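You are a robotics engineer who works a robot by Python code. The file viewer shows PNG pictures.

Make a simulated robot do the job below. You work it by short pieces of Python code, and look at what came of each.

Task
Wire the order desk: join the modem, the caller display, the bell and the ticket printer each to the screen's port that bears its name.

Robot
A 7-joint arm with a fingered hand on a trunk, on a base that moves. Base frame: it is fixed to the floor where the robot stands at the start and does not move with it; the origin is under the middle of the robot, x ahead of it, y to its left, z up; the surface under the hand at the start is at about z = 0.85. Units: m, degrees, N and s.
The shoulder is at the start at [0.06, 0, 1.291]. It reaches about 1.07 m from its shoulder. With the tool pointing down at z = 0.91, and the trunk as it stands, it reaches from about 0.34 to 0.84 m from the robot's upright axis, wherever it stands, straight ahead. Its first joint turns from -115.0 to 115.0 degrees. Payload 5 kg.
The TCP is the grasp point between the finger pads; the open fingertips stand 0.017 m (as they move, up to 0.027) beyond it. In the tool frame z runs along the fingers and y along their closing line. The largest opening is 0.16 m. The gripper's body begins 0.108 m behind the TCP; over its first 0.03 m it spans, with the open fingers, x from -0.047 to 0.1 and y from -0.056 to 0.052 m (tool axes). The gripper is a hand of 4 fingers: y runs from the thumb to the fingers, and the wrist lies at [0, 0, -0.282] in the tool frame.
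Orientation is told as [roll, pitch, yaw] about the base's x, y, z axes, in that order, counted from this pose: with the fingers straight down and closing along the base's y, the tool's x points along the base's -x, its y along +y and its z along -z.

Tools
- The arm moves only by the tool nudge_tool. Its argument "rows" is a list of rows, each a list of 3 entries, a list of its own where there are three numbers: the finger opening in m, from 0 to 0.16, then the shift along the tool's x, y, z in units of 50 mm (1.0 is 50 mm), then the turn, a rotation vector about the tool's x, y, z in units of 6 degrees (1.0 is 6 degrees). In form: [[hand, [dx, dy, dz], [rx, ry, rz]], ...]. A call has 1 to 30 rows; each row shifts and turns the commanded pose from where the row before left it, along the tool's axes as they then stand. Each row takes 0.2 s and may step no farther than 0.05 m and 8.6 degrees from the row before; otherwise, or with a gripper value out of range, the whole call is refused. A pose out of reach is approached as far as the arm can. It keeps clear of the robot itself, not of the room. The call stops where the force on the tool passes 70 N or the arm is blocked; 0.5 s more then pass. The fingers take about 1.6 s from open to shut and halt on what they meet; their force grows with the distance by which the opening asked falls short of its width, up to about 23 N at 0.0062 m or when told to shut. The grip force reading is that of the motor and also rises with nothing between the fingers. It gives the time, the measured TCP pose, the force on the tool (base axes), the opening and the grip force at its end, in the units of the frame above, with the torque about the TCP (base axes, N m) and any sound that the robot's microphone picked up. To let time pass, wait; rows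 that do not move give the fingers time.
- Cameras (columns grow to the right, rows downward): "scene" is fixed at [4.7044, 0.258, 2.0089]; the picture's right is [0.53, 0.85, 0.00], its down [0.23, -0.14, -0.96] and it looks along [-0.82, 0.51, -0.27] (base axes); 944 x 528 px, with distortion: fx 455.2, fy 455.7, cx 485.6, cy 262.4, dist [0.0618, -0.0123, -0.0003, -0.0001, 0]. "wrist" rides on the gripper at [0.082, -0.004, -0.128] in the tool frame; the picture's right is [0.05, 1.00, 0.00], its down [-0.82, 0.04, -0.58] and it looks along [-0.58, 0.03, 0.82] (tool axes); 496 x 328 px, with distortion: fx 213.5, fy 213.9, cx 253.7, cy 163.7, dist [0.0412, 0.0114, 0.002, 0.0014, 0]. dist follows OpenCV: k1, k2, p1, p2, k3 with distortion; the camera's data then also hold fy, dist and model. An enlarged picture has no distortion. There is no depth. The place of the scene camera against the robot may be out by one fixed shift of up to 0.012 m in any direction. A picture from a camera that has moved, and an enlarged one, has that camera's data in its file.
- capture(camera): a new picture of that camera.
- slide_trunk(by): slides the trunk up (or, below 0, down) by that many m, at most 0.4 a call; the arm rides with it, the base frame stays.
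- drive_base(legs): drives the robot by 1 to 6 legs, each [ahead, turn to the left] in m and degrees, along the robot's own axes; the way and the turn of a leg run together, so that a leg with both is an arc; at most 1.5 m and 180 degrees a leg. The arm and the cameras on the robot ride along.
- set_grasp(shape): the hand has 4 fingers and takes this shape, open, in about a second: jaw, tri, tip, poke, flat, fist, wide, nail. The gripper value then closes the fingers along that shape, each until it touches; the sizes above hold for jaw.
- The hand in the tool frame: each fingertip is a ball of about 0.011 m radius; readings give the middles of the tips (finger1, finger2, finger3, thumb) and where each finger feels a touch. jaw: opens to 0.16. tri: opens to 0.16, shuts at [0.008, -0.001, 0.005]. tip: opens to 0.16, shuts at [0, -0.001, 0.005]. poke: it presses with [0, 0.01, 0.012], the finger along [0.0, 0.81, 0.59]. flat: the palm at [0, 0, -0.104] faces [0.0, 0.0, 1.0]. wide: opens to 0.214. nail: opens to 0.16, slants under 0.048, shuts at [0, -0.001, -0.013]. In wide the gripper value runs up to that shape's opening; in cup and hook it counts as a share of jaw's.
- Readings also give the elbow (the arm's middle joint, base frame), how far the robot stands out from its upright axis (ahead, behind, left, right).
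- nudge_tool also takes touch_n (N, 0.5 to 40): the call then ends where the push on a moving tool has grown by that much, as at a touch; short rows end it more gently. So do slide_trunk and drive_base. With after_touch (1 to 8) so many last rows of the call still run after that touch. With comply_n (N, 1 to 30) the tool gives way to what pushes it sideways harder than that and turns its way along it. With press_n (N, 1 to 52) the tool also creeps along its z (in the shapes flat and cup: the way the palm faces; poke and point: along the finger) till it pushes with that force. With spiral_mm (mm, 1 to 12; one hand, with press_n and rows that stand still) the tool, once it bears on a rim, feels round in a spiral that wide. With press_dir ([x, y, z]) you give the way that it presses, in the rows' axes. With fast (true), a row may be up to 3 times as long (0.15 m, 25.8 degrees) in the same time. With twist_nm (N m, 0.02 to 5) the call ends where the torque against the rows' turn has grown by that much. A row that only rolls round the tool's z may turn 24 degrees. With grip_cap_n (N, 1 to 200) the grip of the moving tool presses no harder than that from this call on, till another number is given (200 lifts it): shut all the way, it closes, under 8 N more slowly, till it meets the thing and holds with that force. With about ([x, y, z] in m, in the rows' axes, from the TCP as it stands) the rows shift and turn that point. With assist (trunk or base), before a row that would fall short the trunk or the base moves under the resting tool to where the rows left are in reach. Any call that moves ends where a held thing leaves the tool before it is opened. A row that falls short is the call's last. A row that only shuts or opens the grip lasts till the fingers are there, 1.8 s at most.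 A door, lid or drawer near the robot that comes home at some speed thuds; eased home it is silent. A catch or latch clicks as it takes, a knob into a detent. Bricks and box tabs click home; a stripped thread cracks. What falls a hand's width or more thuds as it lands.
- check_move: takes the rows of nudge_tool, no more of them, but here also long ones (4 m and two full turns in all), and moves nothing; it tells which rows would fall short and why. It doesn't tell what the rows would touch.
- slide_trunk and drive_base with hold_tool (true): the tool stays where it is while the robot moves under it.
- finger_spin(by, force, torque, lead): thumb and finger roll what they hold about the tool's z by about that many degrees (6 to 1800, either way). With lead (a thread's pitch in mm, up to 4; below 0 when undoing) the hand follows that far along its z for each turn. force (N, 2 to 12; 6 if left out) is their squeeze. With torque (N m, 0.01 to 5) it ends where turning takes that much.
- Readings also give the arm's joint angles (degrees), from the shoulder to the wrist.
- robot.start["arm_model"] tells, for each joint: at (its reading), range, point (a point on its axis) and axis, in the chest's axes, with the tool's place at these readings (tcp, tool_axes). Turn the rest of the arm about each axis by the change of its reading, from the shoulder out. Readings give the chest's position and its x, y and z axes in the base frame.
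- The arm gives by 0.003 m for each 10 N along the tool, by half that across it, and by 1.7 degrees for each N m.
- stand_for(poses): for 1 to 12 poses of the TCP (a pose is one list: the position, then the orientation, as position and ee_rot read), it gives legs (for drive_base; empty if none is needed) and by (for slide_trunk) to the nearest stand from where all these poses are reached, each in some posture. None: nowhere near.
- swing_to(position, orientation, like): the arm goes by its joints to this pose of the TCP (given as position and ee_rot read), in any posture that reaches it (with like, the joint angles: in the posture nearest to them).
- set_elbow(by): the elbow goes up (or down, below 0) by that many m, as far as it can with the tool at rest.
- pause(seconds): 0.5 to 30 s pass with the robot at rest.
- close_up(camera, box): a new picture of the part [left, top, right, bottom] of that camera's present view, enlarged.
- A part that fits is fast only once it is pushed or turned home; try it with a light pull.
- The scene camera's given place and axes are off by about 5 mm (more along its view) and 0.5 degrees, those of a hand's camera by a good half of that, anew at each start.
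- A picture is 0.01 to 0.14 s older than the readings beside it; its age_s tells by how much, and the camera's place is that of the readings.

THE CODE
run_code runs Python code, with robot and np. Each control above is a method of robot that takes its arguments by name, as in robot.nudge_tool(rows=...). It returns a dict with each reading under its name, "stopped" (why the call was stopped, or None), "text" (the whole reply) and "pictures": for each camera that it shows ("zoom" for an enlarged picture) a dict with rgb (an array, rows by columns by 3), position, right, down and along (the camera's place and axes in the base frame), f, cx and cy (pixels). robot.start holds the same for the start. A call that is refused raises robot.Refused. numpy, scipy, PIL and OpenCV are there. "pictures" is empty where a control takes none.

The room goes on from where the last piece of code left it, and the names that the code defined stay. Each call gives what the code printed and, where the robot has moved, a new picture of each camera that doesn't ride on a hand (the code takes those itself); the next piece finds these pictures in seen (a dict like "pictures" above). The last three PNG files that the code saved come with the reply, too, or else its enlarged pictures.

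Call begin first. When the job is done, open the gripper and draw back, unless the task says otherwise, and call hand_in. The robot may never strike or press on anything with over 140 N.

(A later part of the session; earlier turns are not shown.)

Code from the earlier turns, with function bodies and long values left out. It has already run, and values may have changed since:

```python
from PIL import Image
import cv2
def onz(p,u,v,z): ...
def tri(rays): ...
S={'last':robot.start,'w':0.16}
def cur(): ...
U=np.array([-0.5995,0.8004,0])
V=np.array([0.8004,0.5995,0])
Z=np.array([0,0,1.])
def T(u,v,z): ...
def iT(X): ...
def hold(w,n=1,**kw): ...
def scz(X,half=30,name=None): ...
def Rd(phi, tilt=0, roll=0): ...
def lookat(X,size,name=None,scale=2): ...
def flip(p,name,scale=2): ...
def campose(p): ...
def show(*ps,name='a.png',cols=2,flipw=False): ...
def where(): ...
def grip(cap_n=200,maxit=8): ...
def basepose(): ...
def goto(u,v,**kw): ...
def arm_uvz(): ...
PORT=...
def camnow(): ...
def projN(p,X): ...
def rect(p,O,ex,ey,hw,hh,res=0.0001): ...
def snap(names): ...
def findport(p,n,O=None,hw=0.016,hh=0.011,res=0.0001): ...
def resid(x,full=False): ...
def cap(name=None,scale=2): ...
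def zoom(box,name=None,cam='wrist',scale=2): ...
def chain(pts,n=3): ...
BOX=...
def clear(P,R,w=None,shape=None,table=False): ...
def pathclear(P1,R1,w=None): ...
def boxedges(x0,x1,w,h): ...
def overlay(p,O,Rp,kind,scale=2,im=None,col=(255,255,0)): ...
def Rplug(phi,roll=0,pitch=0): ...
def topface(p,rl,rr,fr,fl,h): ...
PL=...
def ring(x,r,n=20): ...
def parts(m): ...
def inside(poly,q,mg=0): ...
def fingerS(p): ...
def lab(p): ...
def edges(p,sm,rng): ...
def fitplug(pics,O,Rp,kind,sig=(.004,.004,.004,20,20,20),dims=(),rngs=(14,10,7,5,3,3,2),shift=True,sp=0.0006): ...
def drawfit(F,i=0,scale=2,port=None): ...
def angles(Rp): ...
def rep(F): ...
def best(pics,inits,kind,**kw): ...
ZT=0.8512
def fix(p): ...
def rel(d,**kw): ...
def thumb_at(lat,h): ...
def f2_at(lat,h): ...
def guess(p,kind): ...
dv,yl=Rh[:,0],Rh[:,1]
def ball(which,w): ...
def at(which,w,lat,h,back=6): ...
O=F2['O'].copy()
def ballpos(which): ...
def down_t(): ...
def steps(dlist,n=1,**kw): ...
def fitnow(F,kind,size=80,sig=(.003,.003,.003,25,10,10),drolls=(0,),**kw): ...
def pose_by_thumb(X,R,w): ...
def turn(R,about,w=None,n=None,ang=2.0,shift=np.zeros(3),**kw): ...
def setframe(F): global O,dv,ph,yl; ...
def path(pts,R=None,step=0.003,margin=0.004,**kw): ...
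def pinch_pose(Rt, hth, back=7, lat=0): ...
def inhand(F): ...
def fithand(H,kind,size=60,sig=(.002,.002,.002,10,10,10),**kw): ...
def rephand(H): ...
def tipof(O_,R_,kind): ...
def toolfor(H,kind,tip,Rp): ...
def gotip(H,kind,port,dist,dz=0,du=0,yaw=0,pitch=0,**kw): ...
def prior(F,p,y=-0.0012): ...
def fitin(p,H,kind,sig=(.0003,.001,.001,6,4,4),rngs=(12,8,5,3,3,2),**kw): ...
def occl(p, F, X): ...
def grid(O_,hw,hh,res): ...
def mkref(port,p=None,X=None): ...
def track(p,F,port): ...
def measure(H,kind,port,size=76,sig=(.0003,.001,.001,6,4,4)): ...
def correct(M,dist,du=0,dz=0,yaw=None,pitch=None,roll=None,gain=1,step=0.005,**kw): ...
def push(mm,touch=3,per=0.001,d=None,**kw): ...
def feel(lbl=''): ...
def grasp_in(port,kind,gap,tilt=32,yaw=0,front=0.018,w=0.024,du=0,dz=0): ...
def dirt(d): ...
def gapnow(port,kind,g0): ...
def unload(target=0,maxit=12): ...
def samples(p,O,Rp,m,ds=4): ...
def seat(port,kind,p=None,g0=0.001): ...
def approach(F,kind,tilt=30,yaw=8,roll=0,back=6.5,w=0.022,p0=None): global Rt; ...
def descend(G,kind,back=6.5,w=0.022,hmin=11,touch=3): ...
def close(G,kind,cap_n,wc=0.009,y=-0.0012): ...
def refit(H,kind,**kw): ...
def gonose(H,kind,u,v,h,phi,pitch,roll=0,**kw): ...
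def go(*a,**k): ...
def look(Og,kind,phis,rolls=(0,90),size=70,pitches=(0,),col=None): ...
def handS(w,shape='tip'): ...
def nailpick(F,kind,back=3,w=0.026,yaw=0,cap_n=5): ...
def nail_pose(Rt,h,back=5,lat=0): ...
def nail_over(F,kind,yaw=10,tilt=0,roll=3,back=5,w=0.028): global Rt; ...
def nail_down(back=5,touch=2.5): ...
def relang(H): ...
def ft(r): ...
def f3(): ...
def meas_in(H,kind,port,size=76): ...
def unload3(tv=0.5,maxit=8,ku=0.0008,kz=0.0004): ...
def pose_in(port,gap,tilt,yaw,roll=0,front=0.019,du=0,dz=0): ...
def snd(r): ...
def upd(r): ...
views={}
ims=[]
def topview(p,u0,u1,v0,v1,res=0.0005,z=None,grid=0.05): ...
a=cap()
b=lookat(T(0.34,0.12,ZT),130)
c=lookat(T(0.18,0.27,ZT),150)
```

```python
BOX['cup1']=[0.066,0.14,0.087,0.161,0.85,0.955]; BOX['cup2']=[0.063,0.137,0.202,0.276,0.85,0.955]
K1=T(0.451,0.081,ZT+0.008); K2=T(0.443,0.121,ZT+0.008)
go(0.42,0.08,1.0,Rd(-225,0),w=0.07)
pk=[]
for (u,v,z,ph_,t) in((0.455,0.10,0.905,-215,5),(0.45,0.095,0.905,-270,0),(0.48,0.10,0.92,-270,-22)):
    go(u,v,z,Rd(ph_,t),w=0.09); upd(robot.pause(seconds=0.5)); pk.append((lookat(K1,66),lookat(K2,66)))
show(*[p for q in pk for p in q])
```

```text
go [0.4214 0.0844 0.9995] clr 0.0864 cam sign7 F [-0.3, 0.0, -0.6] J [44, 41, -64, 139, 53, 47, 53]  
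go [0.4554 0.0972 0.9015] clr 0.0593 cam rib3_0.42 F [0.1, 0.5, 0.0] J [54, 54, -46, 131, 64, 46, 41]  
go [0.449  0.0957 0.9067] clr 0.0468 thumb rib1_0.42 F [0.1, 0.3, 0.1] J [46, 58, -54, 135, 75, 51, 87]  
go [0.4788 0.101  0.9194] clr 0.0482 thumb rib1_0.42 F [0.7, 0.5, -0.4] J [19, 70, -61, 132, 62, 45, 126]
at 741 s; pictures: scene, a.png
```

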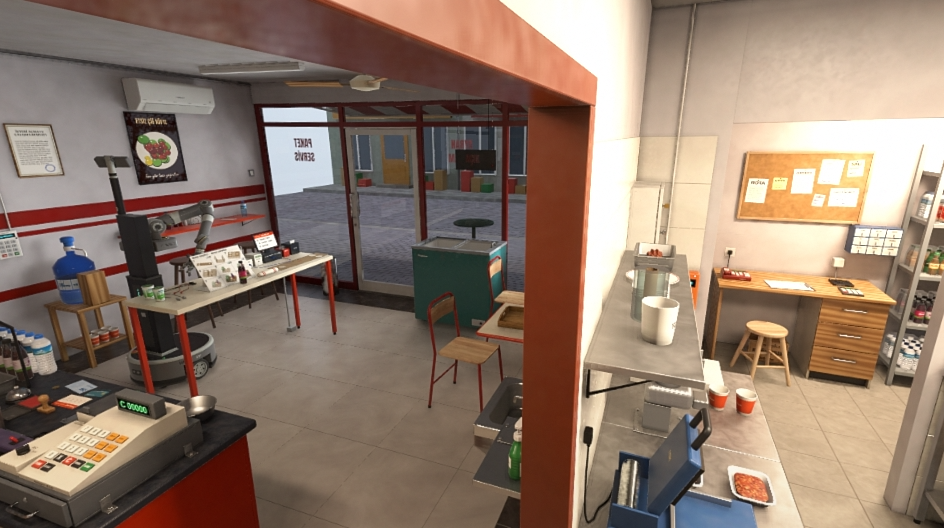

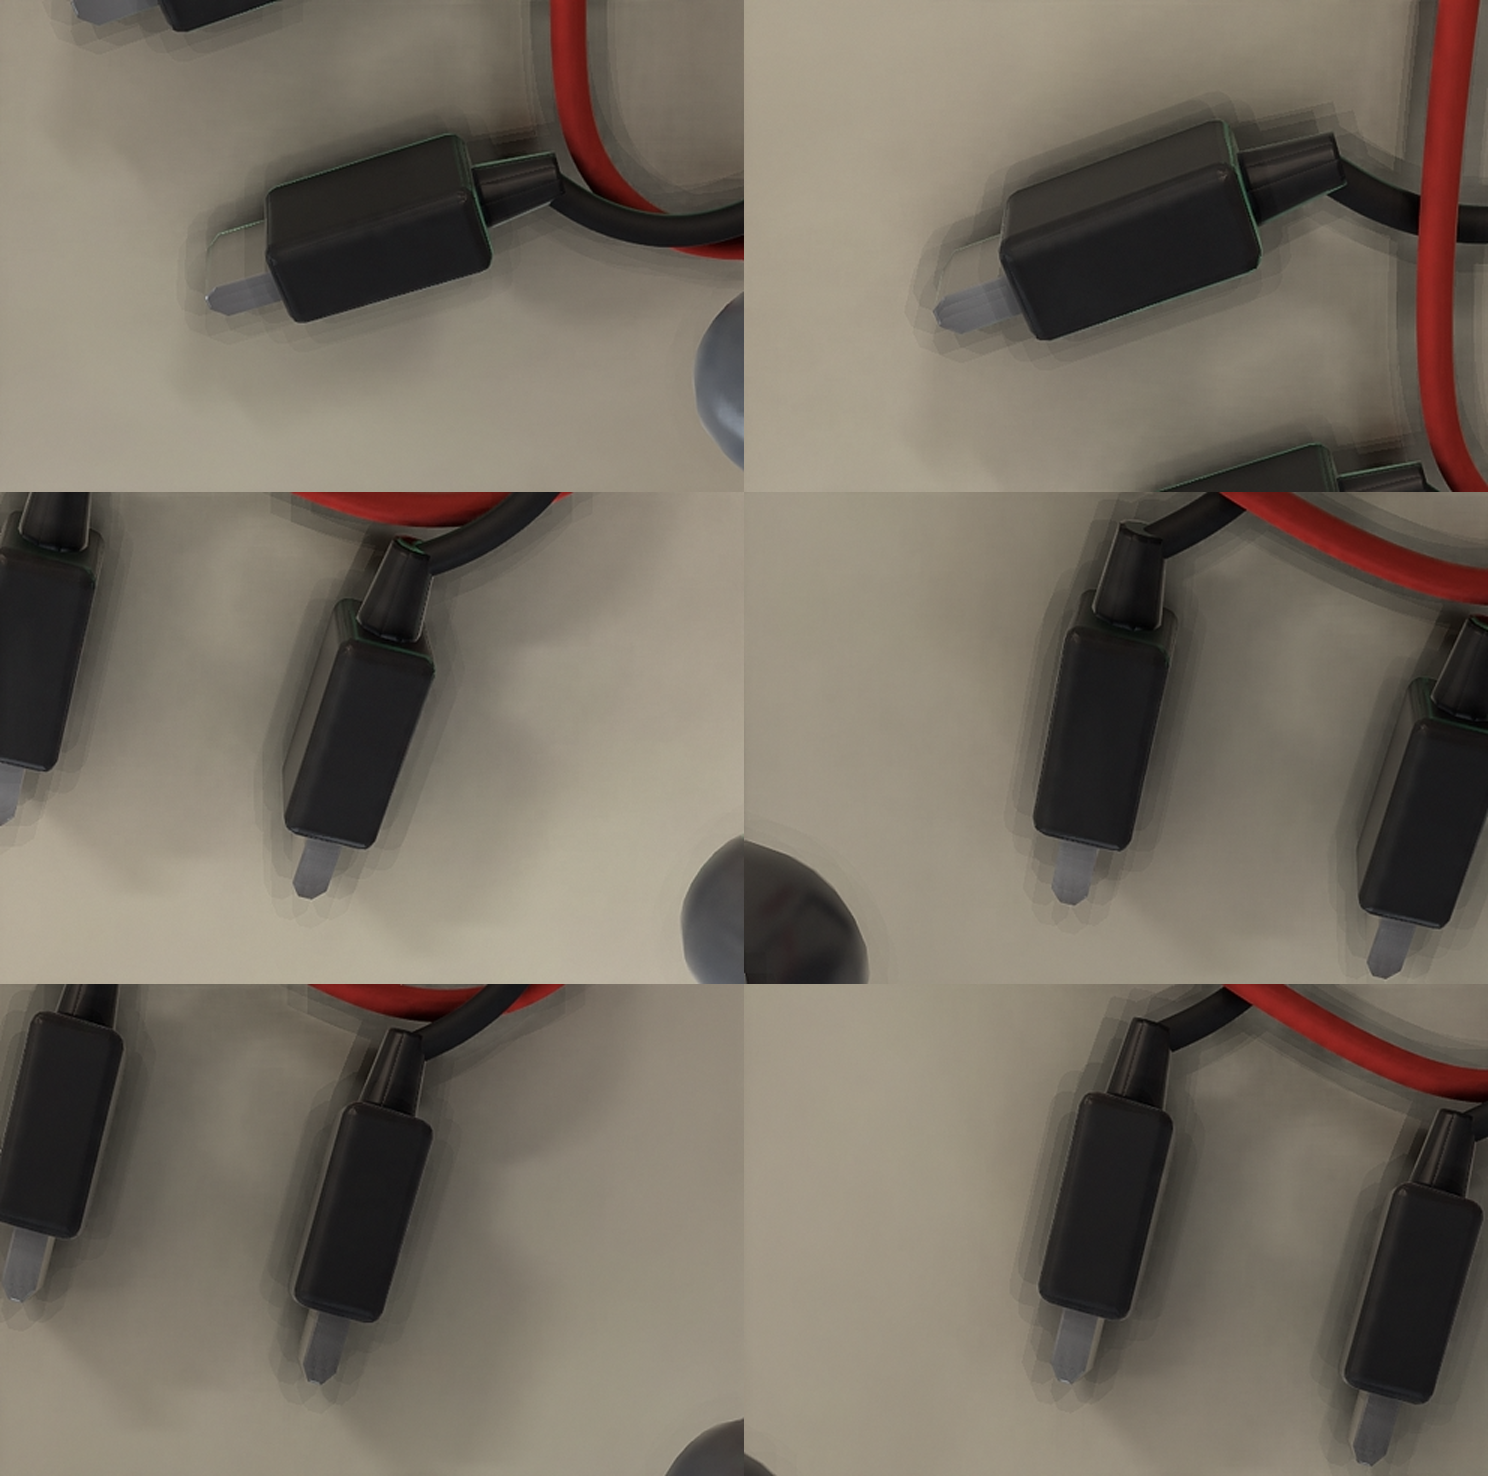

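```python
def guess(p,kind):
    im=cv2.GaussianBlur(np.asarray(p['rgb']).astype('float32'),(0,0),1); R_,G_,B_=im[...,0],im[...,1],im[...,2]
    if kind=='blue': m=(B_>R_*1.9)&(B_>60)
    elif kind=='red': m=(R_>G_*1.9)&(R_>50)
    elif kind in('black','usb'): m=(im.max(2)<0.38*np.median(im.max(2)))&(R_<G_*1.4)
    elif kind=='grey': m=(B_>R_*0.98)&(B_<R_*1.35)&(im.max(2)<0.9*np.median(im.max(2)))
    d=cv2.distanceTransform(np.pad(m,1).astype('uint8'),cv2.DIST_L2,5)[1:-1,1:-1]
    yy,xx=np.mgrid[:d.shape[0],:d.shape[1]]; d=d*(np.hypot(xx-d.shape[1]/2,yy-d.shape[0]/2)<d.shape[0]*0.42)
    ys,xs=np.nonzero(d>0.8*d.max())
    return xs.mean(),ys.mean()
PL['usb'].update(L=0.0255,W=0.016,H=0.0105,tl=0.010,tw=0.012,th=0.0045,r0=0.0038,r1=0.0027)
FK=[]
for j in(0,1):
    ps=[q[j] for q in pk]; Og=onz(ps[2],*guess(ps[2],'black'),ZT+0.012); Og[2]=ZT+0.008
    F=best(ps,[(Og,Rplug(a,90)) for a in(78,86)],'usb',sig=(.004,.004,.002,10,8,10))
    F=fitplug(ps,F['O'],F['R'],'usb',sig=(.004,.004,.002,10,8,10),dims=('L','W','H','tl','tw','th','r0','r1','rl','tp','ti','rb'),rngs=(7,5,4,3,3,2,2)); rep(F); print({k:round(v*1000,2) for k,v in F['m'].items()}); FK.append(F)
show(*[drawfit(F,i) for i in range(3) for F in FK])
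```

```text
O [0.4493 0.0821 0.8588] phi,pitch(down+),roll [77.9  0.9 93.7] score 0.80 sd [0.41 1.14 0.48] [0.4 0.1 0.3]
{'L': np.float64(25.51), 'W': np.float64(16.56), 'H': np.float64(11.49), 'tl': np.float64(9.0), 'tw': np.float64(13.74), 'th': np.float64(4.06), 'rl': np.float64(8.99), 'r0': np.float64(3.65), 'r1': np.float64(2.6), 'rb': np.float64(1.75), 'tp': np.float64(2.11), 'ti': np.float64(0.98)}
O [0.4406 0.1215 0.8596] phi,pitch(down+),roll [77.1 -1.3 87.3] score 0.84 sd [0.4  1.17 0.35] [0.3 0.1 0.3]
{'L': np.float64(25.74), 'W': np.float64(15.07), 'H': np.float64(11.54), 'tl': np.float64(8.94), 'tw': np.float64(11.61), 'th': np.float64(4.16), 'rl': np.float64(8.97), 'r0': np.float64(3.62), 'r1': np.float64(2.5), 'rb': np.float64(1.99), 'tp': np.float64(2.07), 'ti': np.float64(1.06)}
at 741 s; pictures: a.png
```

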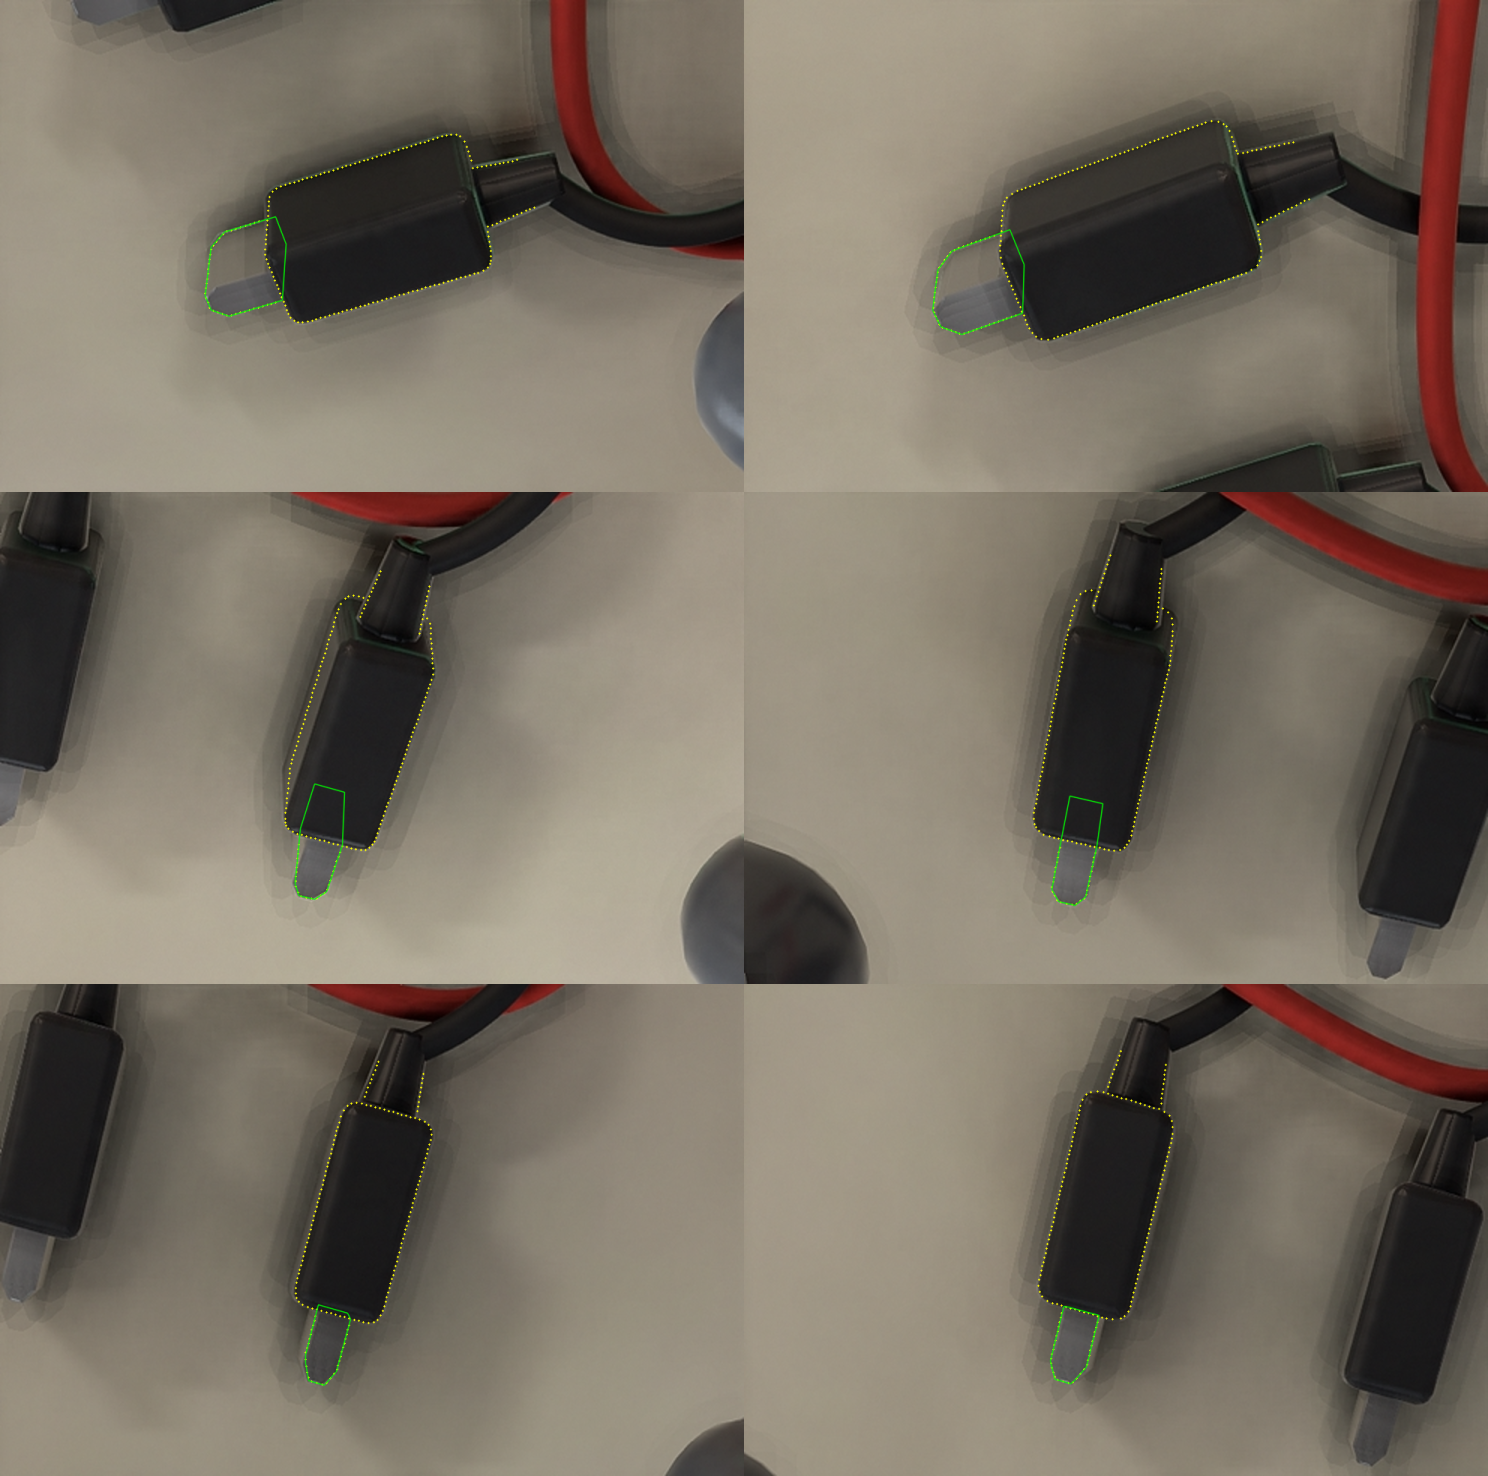

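```python
PL['usb'].update(L=0.0255,W=0.016,H=0.0117,tl=0.009,tw=0.012,th=0.0043,r0=0.00365,r1=0.00255,rb=0.0017,tp=0.0021,ti=0.0011)
_handS2=handS
def handS(w,shape='tip'):
    d=_handS2(w,shape)
    if shape in('tip','nail') and (S['last']['gripper_force']>2 or S.get('loaded')):
        for k,x in(('f1',.03),('f3',-.03)): d[k]=np.array(chain([(x,.096,.004,.011),(x,.085,-.022,.012),(x,.066,-.056,.013),(x,.03,-.11,.013)]))
    return d
BOX['signbase']=[0.35,0.782,0.212,0.41,0.85,0.854]
go(0.40,0.09,1.0,Rd(-200,0),w=0.07); go(0.28,0.14,1.01,Rd(-120,0)); 
R1=T(0.236,0.193,ZT+0.006); R2=T(0.266,0.223,ZT+0.006)
pr=[]
for (u,v,z,ph_,t) in((0.245,0.20,0.93,-100,0),(0.245,0.205,0.915,-45,0),(0.23,0.222,0.93,-45,-12)):
    go(u,v,z,Rd(ph_,t),w=0.085); upd(robot.pause(seconds=0.5)); pr.append((lookat(R1,60),lookat(R2,60)))
show(*[p for q in pr for p in q])
```

```text
go [0.4016 0.0897 0.9993] clr 0.0602 cam sign7 F [-0.7, 0.1, 0.1] J [54, 36, -56, 137, 46, 42, 34]  
go [0.2768 0.1409 1.011 ] clr 0.0389 cam sign7 F [0.1, 0.2, 0.0] J [88, 33, -36, 121, 24, 41, -38]  
go [0.2465 0.1985 0.9297] clr 0.0278 cam sign7 F [0.1, -0.2, 0.5] J [99, 48, -25, 107, 24, 38, -55]  
go [0.2442 0.206  0.9159] clr 0.023 f1 sign3 F [0.8, -0.2, -0.9] J [103, 48, -20, 106, 21, 36, -106]  
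go [0.2298 0.2225 0.93  ] clr 0.0215 thumb cup1 F [-0.2, -0.2, 0.3] J [102, 56, -26, 90, 14, 63, -114]
at 752 s; pictures: scene, a.png
```

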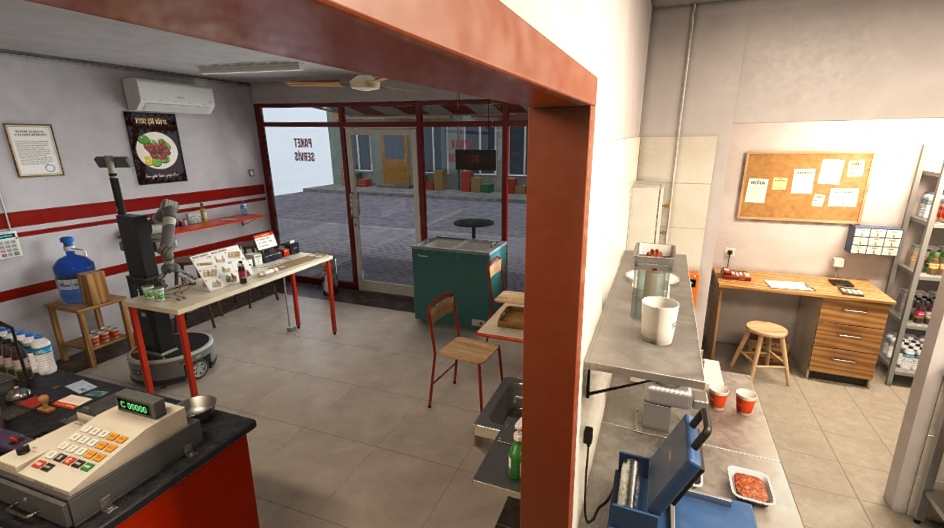

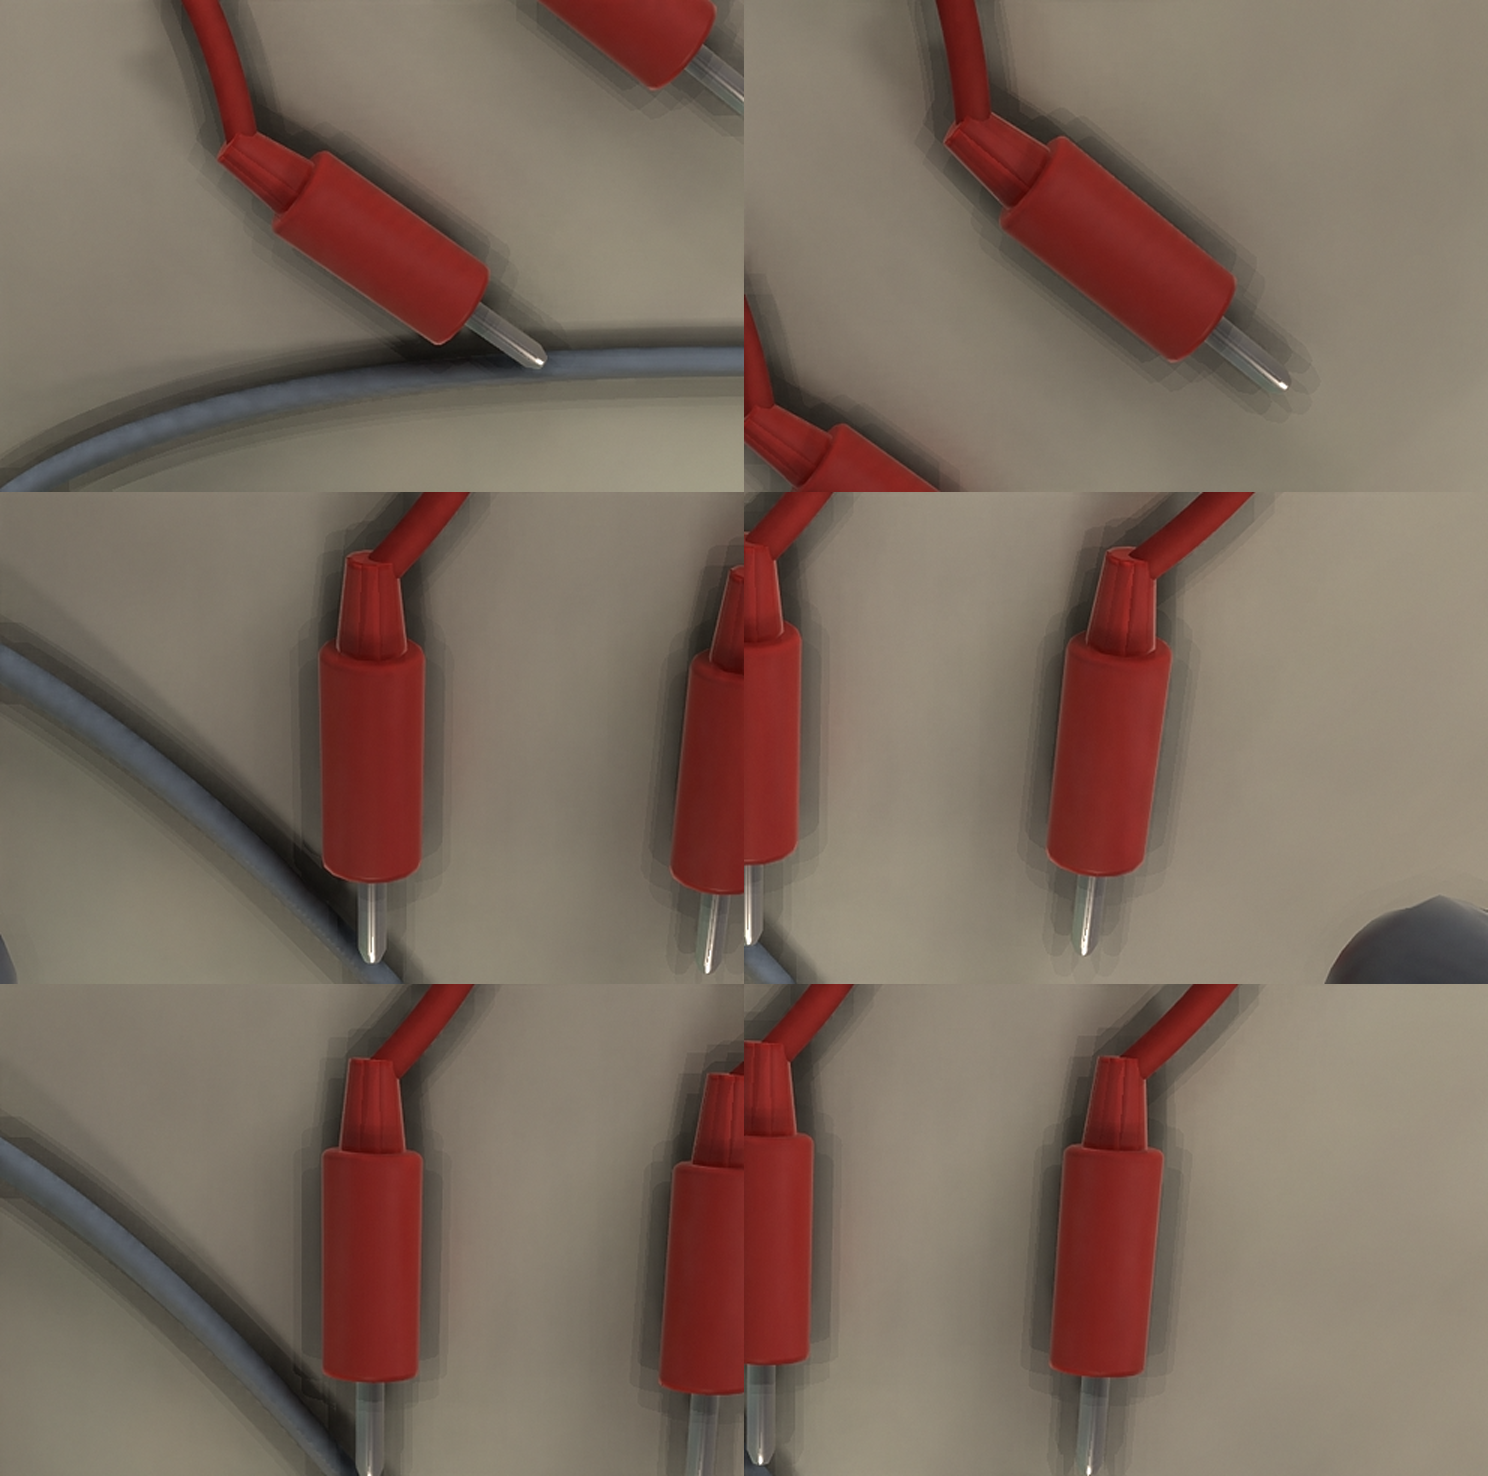

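```python
PL['red'].update(L=0.0255,W=0.0113,H=0.0113,tl=0.012,tw=0.0035,th=0.0035)
FR=[]
for j in(0,1):
    ps=[q[j] for q in pr]; Og=onz(ps[2],*guess(ps[2],'red'),ZT+0.006)
    F=best(ps,[(Og,Rplug(a,0)) for a in(-42,-48)],'red',sig=(.004,.004,.002,1,8,10))
    F=fitplug(ps,F['O'],F['R'],'red',sig=(.004,.004,.002,1,8,10),dims=('L','W','tl','tw','r0','r1','rl','tp','ti','rb'),rngs=(7,5,4,3,3,2,2)); rep(F); print({k:round(float(v)*1000,2) for k,v in F['m'].items()}); FR.append(F)
show(*[drawfit(F,i) for i in range(2) for F in FR])
```

```text
O [0.2361 0.1957 0.8614] phi,pitch(down+),roll [-44.5  -0.4   0.1] score 0.96 sd [0.49 0.4  1.32] [1.  0.4 0.1]
{'L': 25.28, 'W': 11.5, 'H': 11.3, 'tl': 12.87, 'tw': 3.45, 'th': 3.5, 'rl': 9.03, 'r0': 3.93, 'r1': 2.75, 'rb': 0.33, 'tp': 1.45, 'ti': 0.61, 'round': 1000.0}
O [0.2653 0.2242 0.8618] phi,pitch(down+),roll [-44.3  -0.5   0.5] score 0.91 sd [0.49 0.35 1.33] [0.8 0.4 0.1]
{'L': 25.34, 'W': 11.57, 'H': 11.3, 'tl': 11.09, 'tw': 3.45, 'th': 3.5, 'rl': 9.03, 'r0': 3.92, 'r1': 2.76, 'rb': 0.45, 'tp': 1.57, 'ti': 1.74, 'round': 1000.0}
at 752 s; pictures: a.png
```

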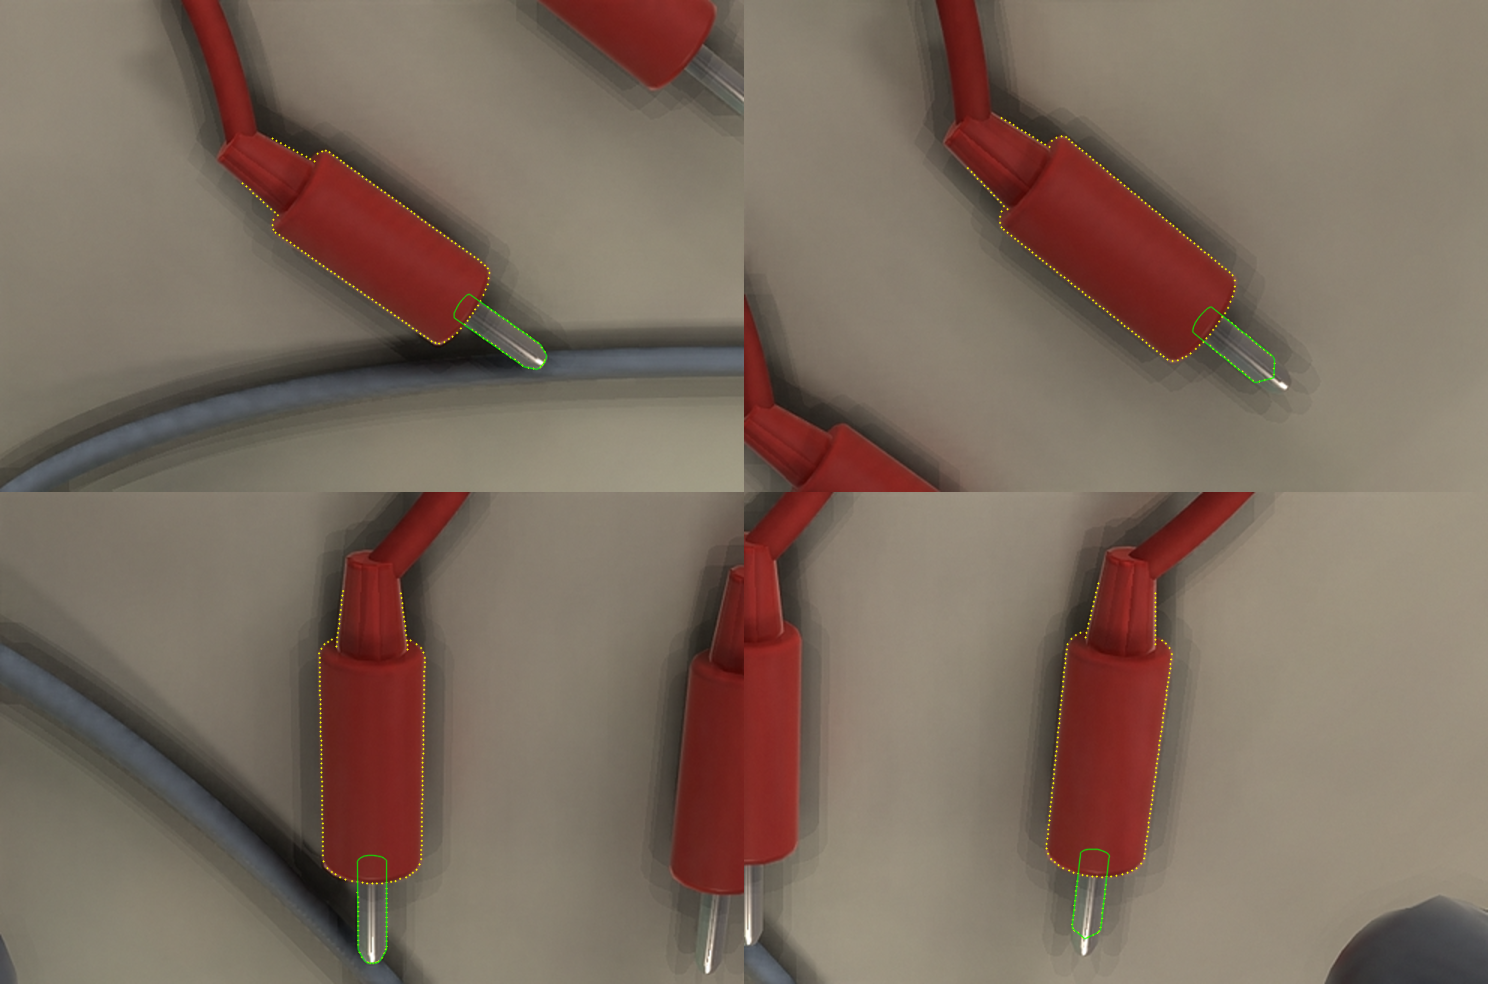

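```python
PL['red'].update(L=0.0257,W=0.0117,H=0.0117,tl=0.0131,tw=0.0035,th=0.0035,r0=0.004,r1=0.0028,rb=0.0006,tp=0.002,ti=0.0009)
for j in(0,1):
    O_=FR[j]['O'].copy(); O_[2]=ZT+0.0058
    FR[j]=fitplug(FR[j]['pics'],O_,FR[j]['R'],'red',sig=(.004,.004,.0007,1,4,10)); rep(FR[j])
G=approach(FR[0],'red',tilt=0,yaw=0,back=2,w=0.018)
r=descend(G,'red',back=2,w=0.018,hmin=12,touch=2)
a=lookat(O,70); show(drawfit(G,1),a,cap())
```

```text
O [0.2352 0.196  0.8582] phi,pitch(down+),roll [-44.4  -0.9   0.8] score 0.96 sd [0.36 0.35 0.4 ] [0.9 0.3 0.1]
O [0.2649 0.2248 0.8587] phi,pitch(down+),roll [-44.3  -0.4   0.5] score 0.90 sd [0.36 0.35 0.38] [0.8 0.3 0.1]
go [0.2369 0.1941 0.8966] clr 0.019 thumb cup1 F [0.0, 0.0, -0.9] J [99, 52, -26, 106, 32, 37, -117]  
O [0.2355 0.1957 0.8595] phi,pitch(down+),roll [-44.4  -1.9   5.2] score 0.95 sd [0.45 0.42 0.64] [1.9 0.7 0.1]
go [0.2372 0.1958 0.8756] clr 0.0255 f1 signbase F [0.3, 0.5, -0.4] J [100, 54, -24, 105, 34, 34, -117]  
stopped in row 9: th [0.7, -1.0, 1.6] None [-21.2  16.3   1.3] [19.1 14.2  0.9]
at 758 s; pictures: scene, a.png
```

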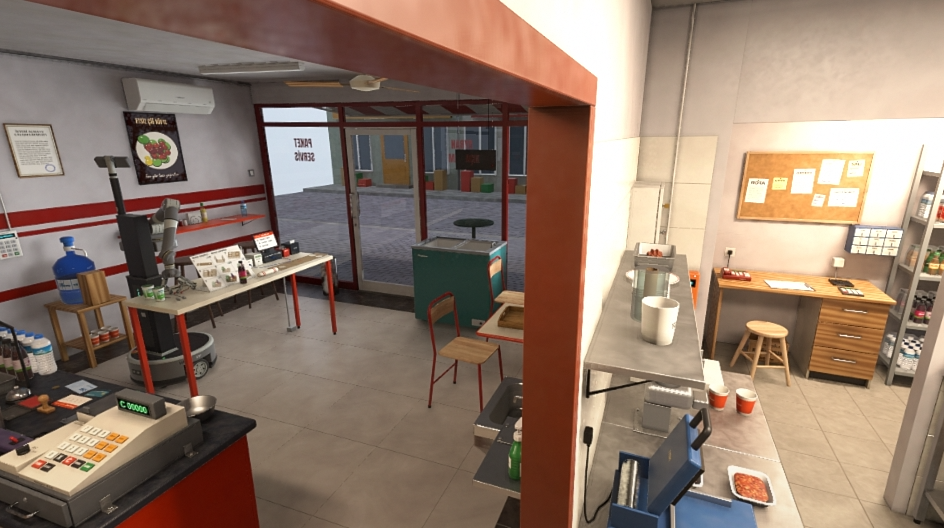

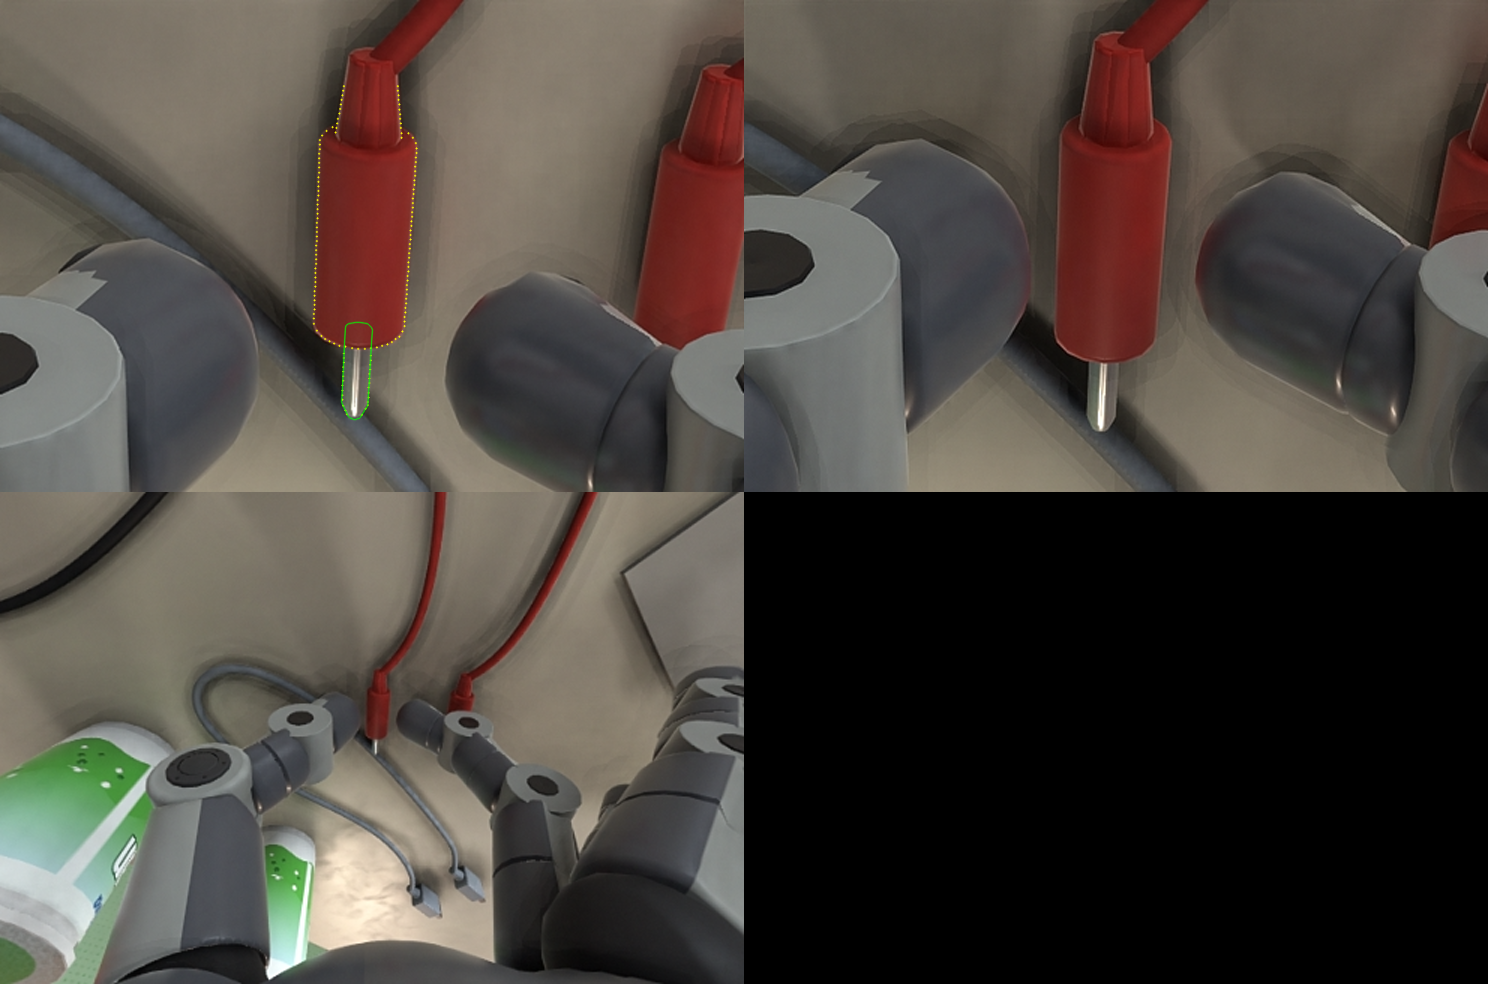

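```python
r=hold(0.002,6,grip_cap_n=4); print(ft(r),r.get('touch'),r['contact_force'])
a=lookat(O,70)
r=steps([-dv*0.004-yl*0.0005]*14); print(ft(r),r['stopped'],r['contact_force'])
b=lookat(cur()[0],70)
r=hold(0.02,4); r=steps([Z*0.005]*8)
show(a,b,cap())
```

```text
w 0.0000 g 4.0 f1 [29.8, 105.9, -0.9] f2 [0.4, 11.8, 6.1] f3 [-30.1, 105.3, -0.9] th [-0.1, -13.2, 4.6] [None, [-0.0004, 0.0045, 0.0121], None, [0.0003, -0.0052, 0.0115]] [0.4, 0.0, 3.3]
w 0.0000 g 3.5 f1 [29.8, 105.9, -0.9] f2 [0.4, 11.8, 6.1] f3 [-30.1, 105.3, -0.9] th [0.3, -11.5, 4.0] None [1.3, 0.5, 4.7]
at 768 s; pictures: scene, a.png
```

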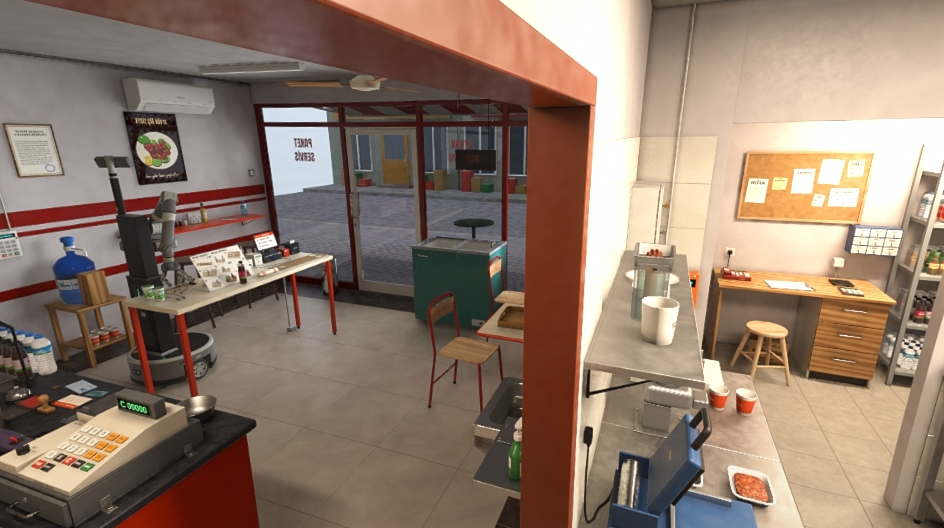

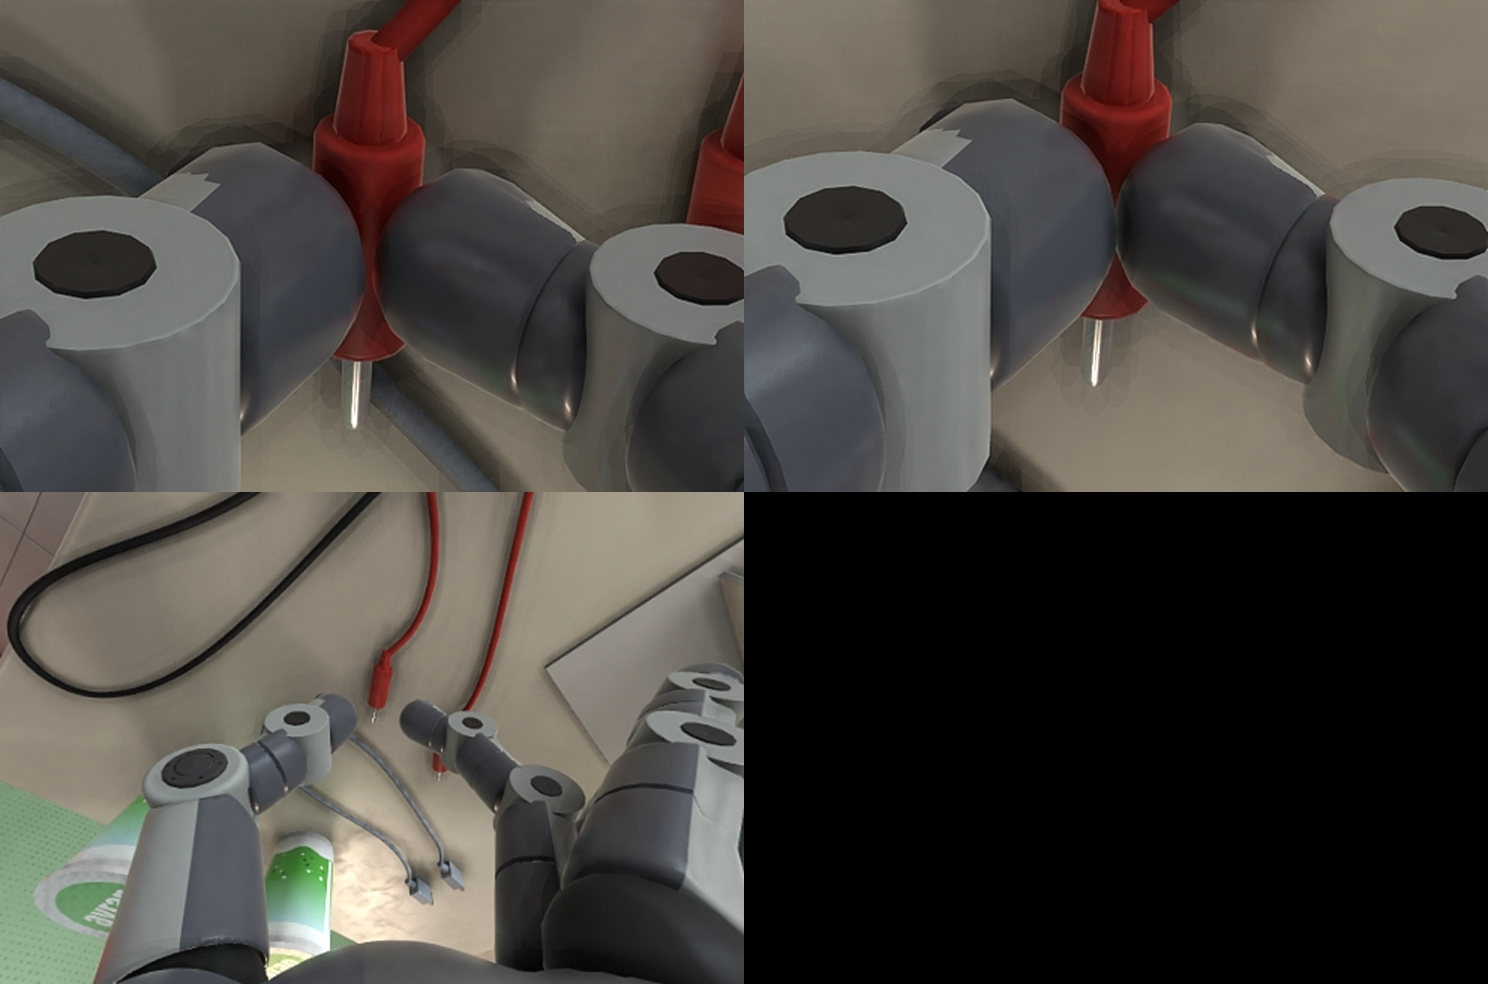

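```python
def shape(s,w):
    P,R=cur(); c=clear(P,R,0.16,s)[0]; c2=clear(P,R,0.16,'tip')[0]
    if min(c[0],c2[0])<0.004: raise Exception('no room to open %s %s'%(c,c2))
    upd(robot.set_grasp(shape=s)); S['w']=S['last']['width']; hold(w,6); print(S['last']['shape'],S['last']['width'])
go(0.25,0.18,0.99)
shape('nail',0.03)
go(0.262,0.228,0.91,Rd(-44,0,3))
F=look(FR[1]['O'],'red',[-44],rolls=(0,))
G=nail_over(F,'red',yaw=0,tilt=0,roll=3,back=6,w=0.024)
show(drawfit(F),drawfit(G,1),cap())
```

```text
go [0.2499 0.1779 0.9865] clr 0.0187 f3 sign5 F [-0.4, -0.4, 0.1] J [94, 40, -31, 113, 23, 43, -113]  
nail 0.0303
Traceback (most recent call last):
  File "code121", line 7, in <module>
    go(0.262,0.228,0.91,Rd(-44,0,3))
    ~~^^^^^^^^^^^^^^^^^^^^^^^^^^^^^^
  File "code82", line 4, in go
    r=_go(*a,**k)
  File "code33", line 60, in go
    if c[0]<margin: raise Exception('too close %s'%(c,))
                    ^^^^^^^^^^^^^^^^^^^^^^^^^^^^^^^^^^^^
Exception: too close (np.float64(0.0061), 'f3', 'sign2')
at 774 s; pictures: scene
```

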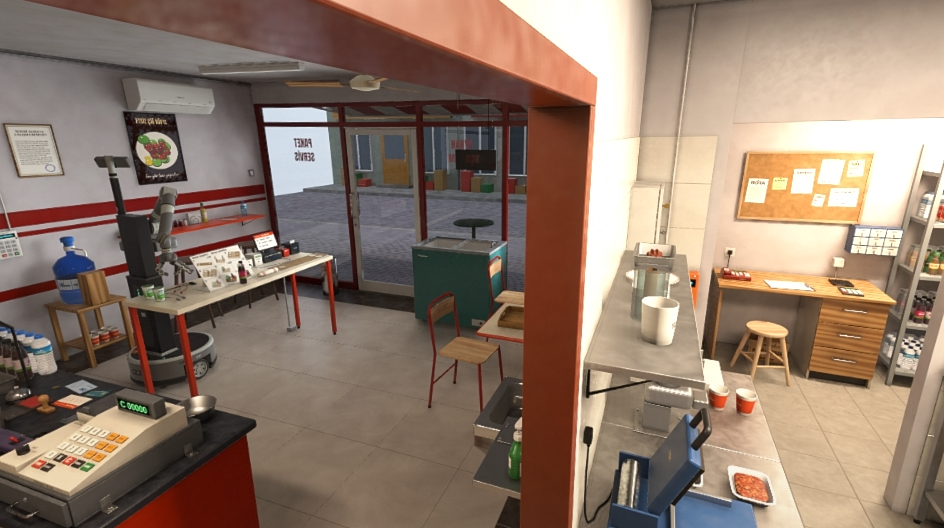

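```python
go(0.25,0.18,0.90,Rd(-44,0,3))
go(0.262,0.226,0.895)
F=look(FR[1]['O'],'red',[-44],rolls=(0,))
G=nail_over(F,'red',yaw=0,tilt=0,roll=3,back=6,w=0.024)
show(drawfit(F),drawfit(G,1),cap())
```

```text
go [0.2492 0.1806 0.8998] clr 0.0215 f3 sign4 F [-0.5, 0.8, 0.4] J [101, 50, -24, 110, 37, 34, -122]  
Traceback (most recent call last):
  File "code122", line 2, in <module>
    go(0.262,0.226,0.895)
    ~~^^^^^^^^^^^^^^^^^^^
  File "code82", line 4, in go
    r=_go(*a,**k)
  File "code33", line 60, in go
    if c[0]<margin: raise Exception('too close %s'%(c,))
                    ^^^^^^^^^^^^^^^^^^^^^^^^^^^^^^^^^^^^
Exception: too close (np.float64(0.0075), 'f3', 'sign2')
at 775 s; pictures: scene
```

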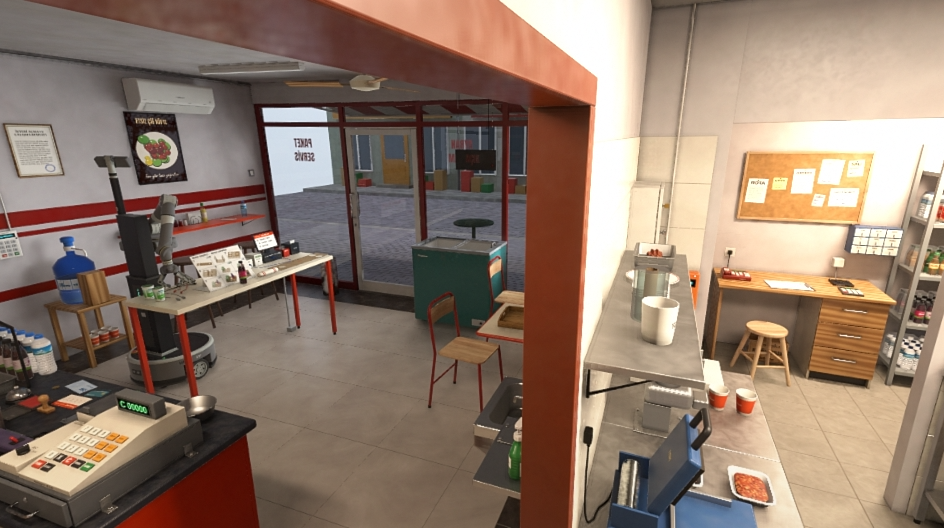

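```python
go(0.266,0.220,0.885,margin=0.004,touch_n=3)
F=look(FR[1]['O'],'red',[-44],rolls=(0,))
G=nail_over(F,'red',yaw=0,tilt=0,roll=3,back=6,w=0.024)
show(drawfit(F),drawfit(G,1),cap())
```

```text
go [0.2655 0.2194 0.8854] clr 0.0121 f3 sign2 F [-0.7, -0.1, 0.3] J [98, 54, -24, 105, 36, 36, -118]  
O [0.266  0.2239 0.8593] phi,pitch(down+),roll [-39.3  -1.2 -10.2] score 0.89 sd [0.33 0.06 0.58] [2.5 1.1 0.2]
go [0.2707 0.2219 0.8805] clr 0.0133 f3 sign2 F [-0.1, 0.7, 0.0] J [99, 54, -22, 104, 34, 36, -121]  
O [0.2663 0.2239 0.8596] phi,pitch(down+),roll [-39.3  -0.4  11.7] score 0.89 sd [0.58 0.45 0.83] [2.  1.  0.1]
at 779 s; pictures: scene, a.png
```

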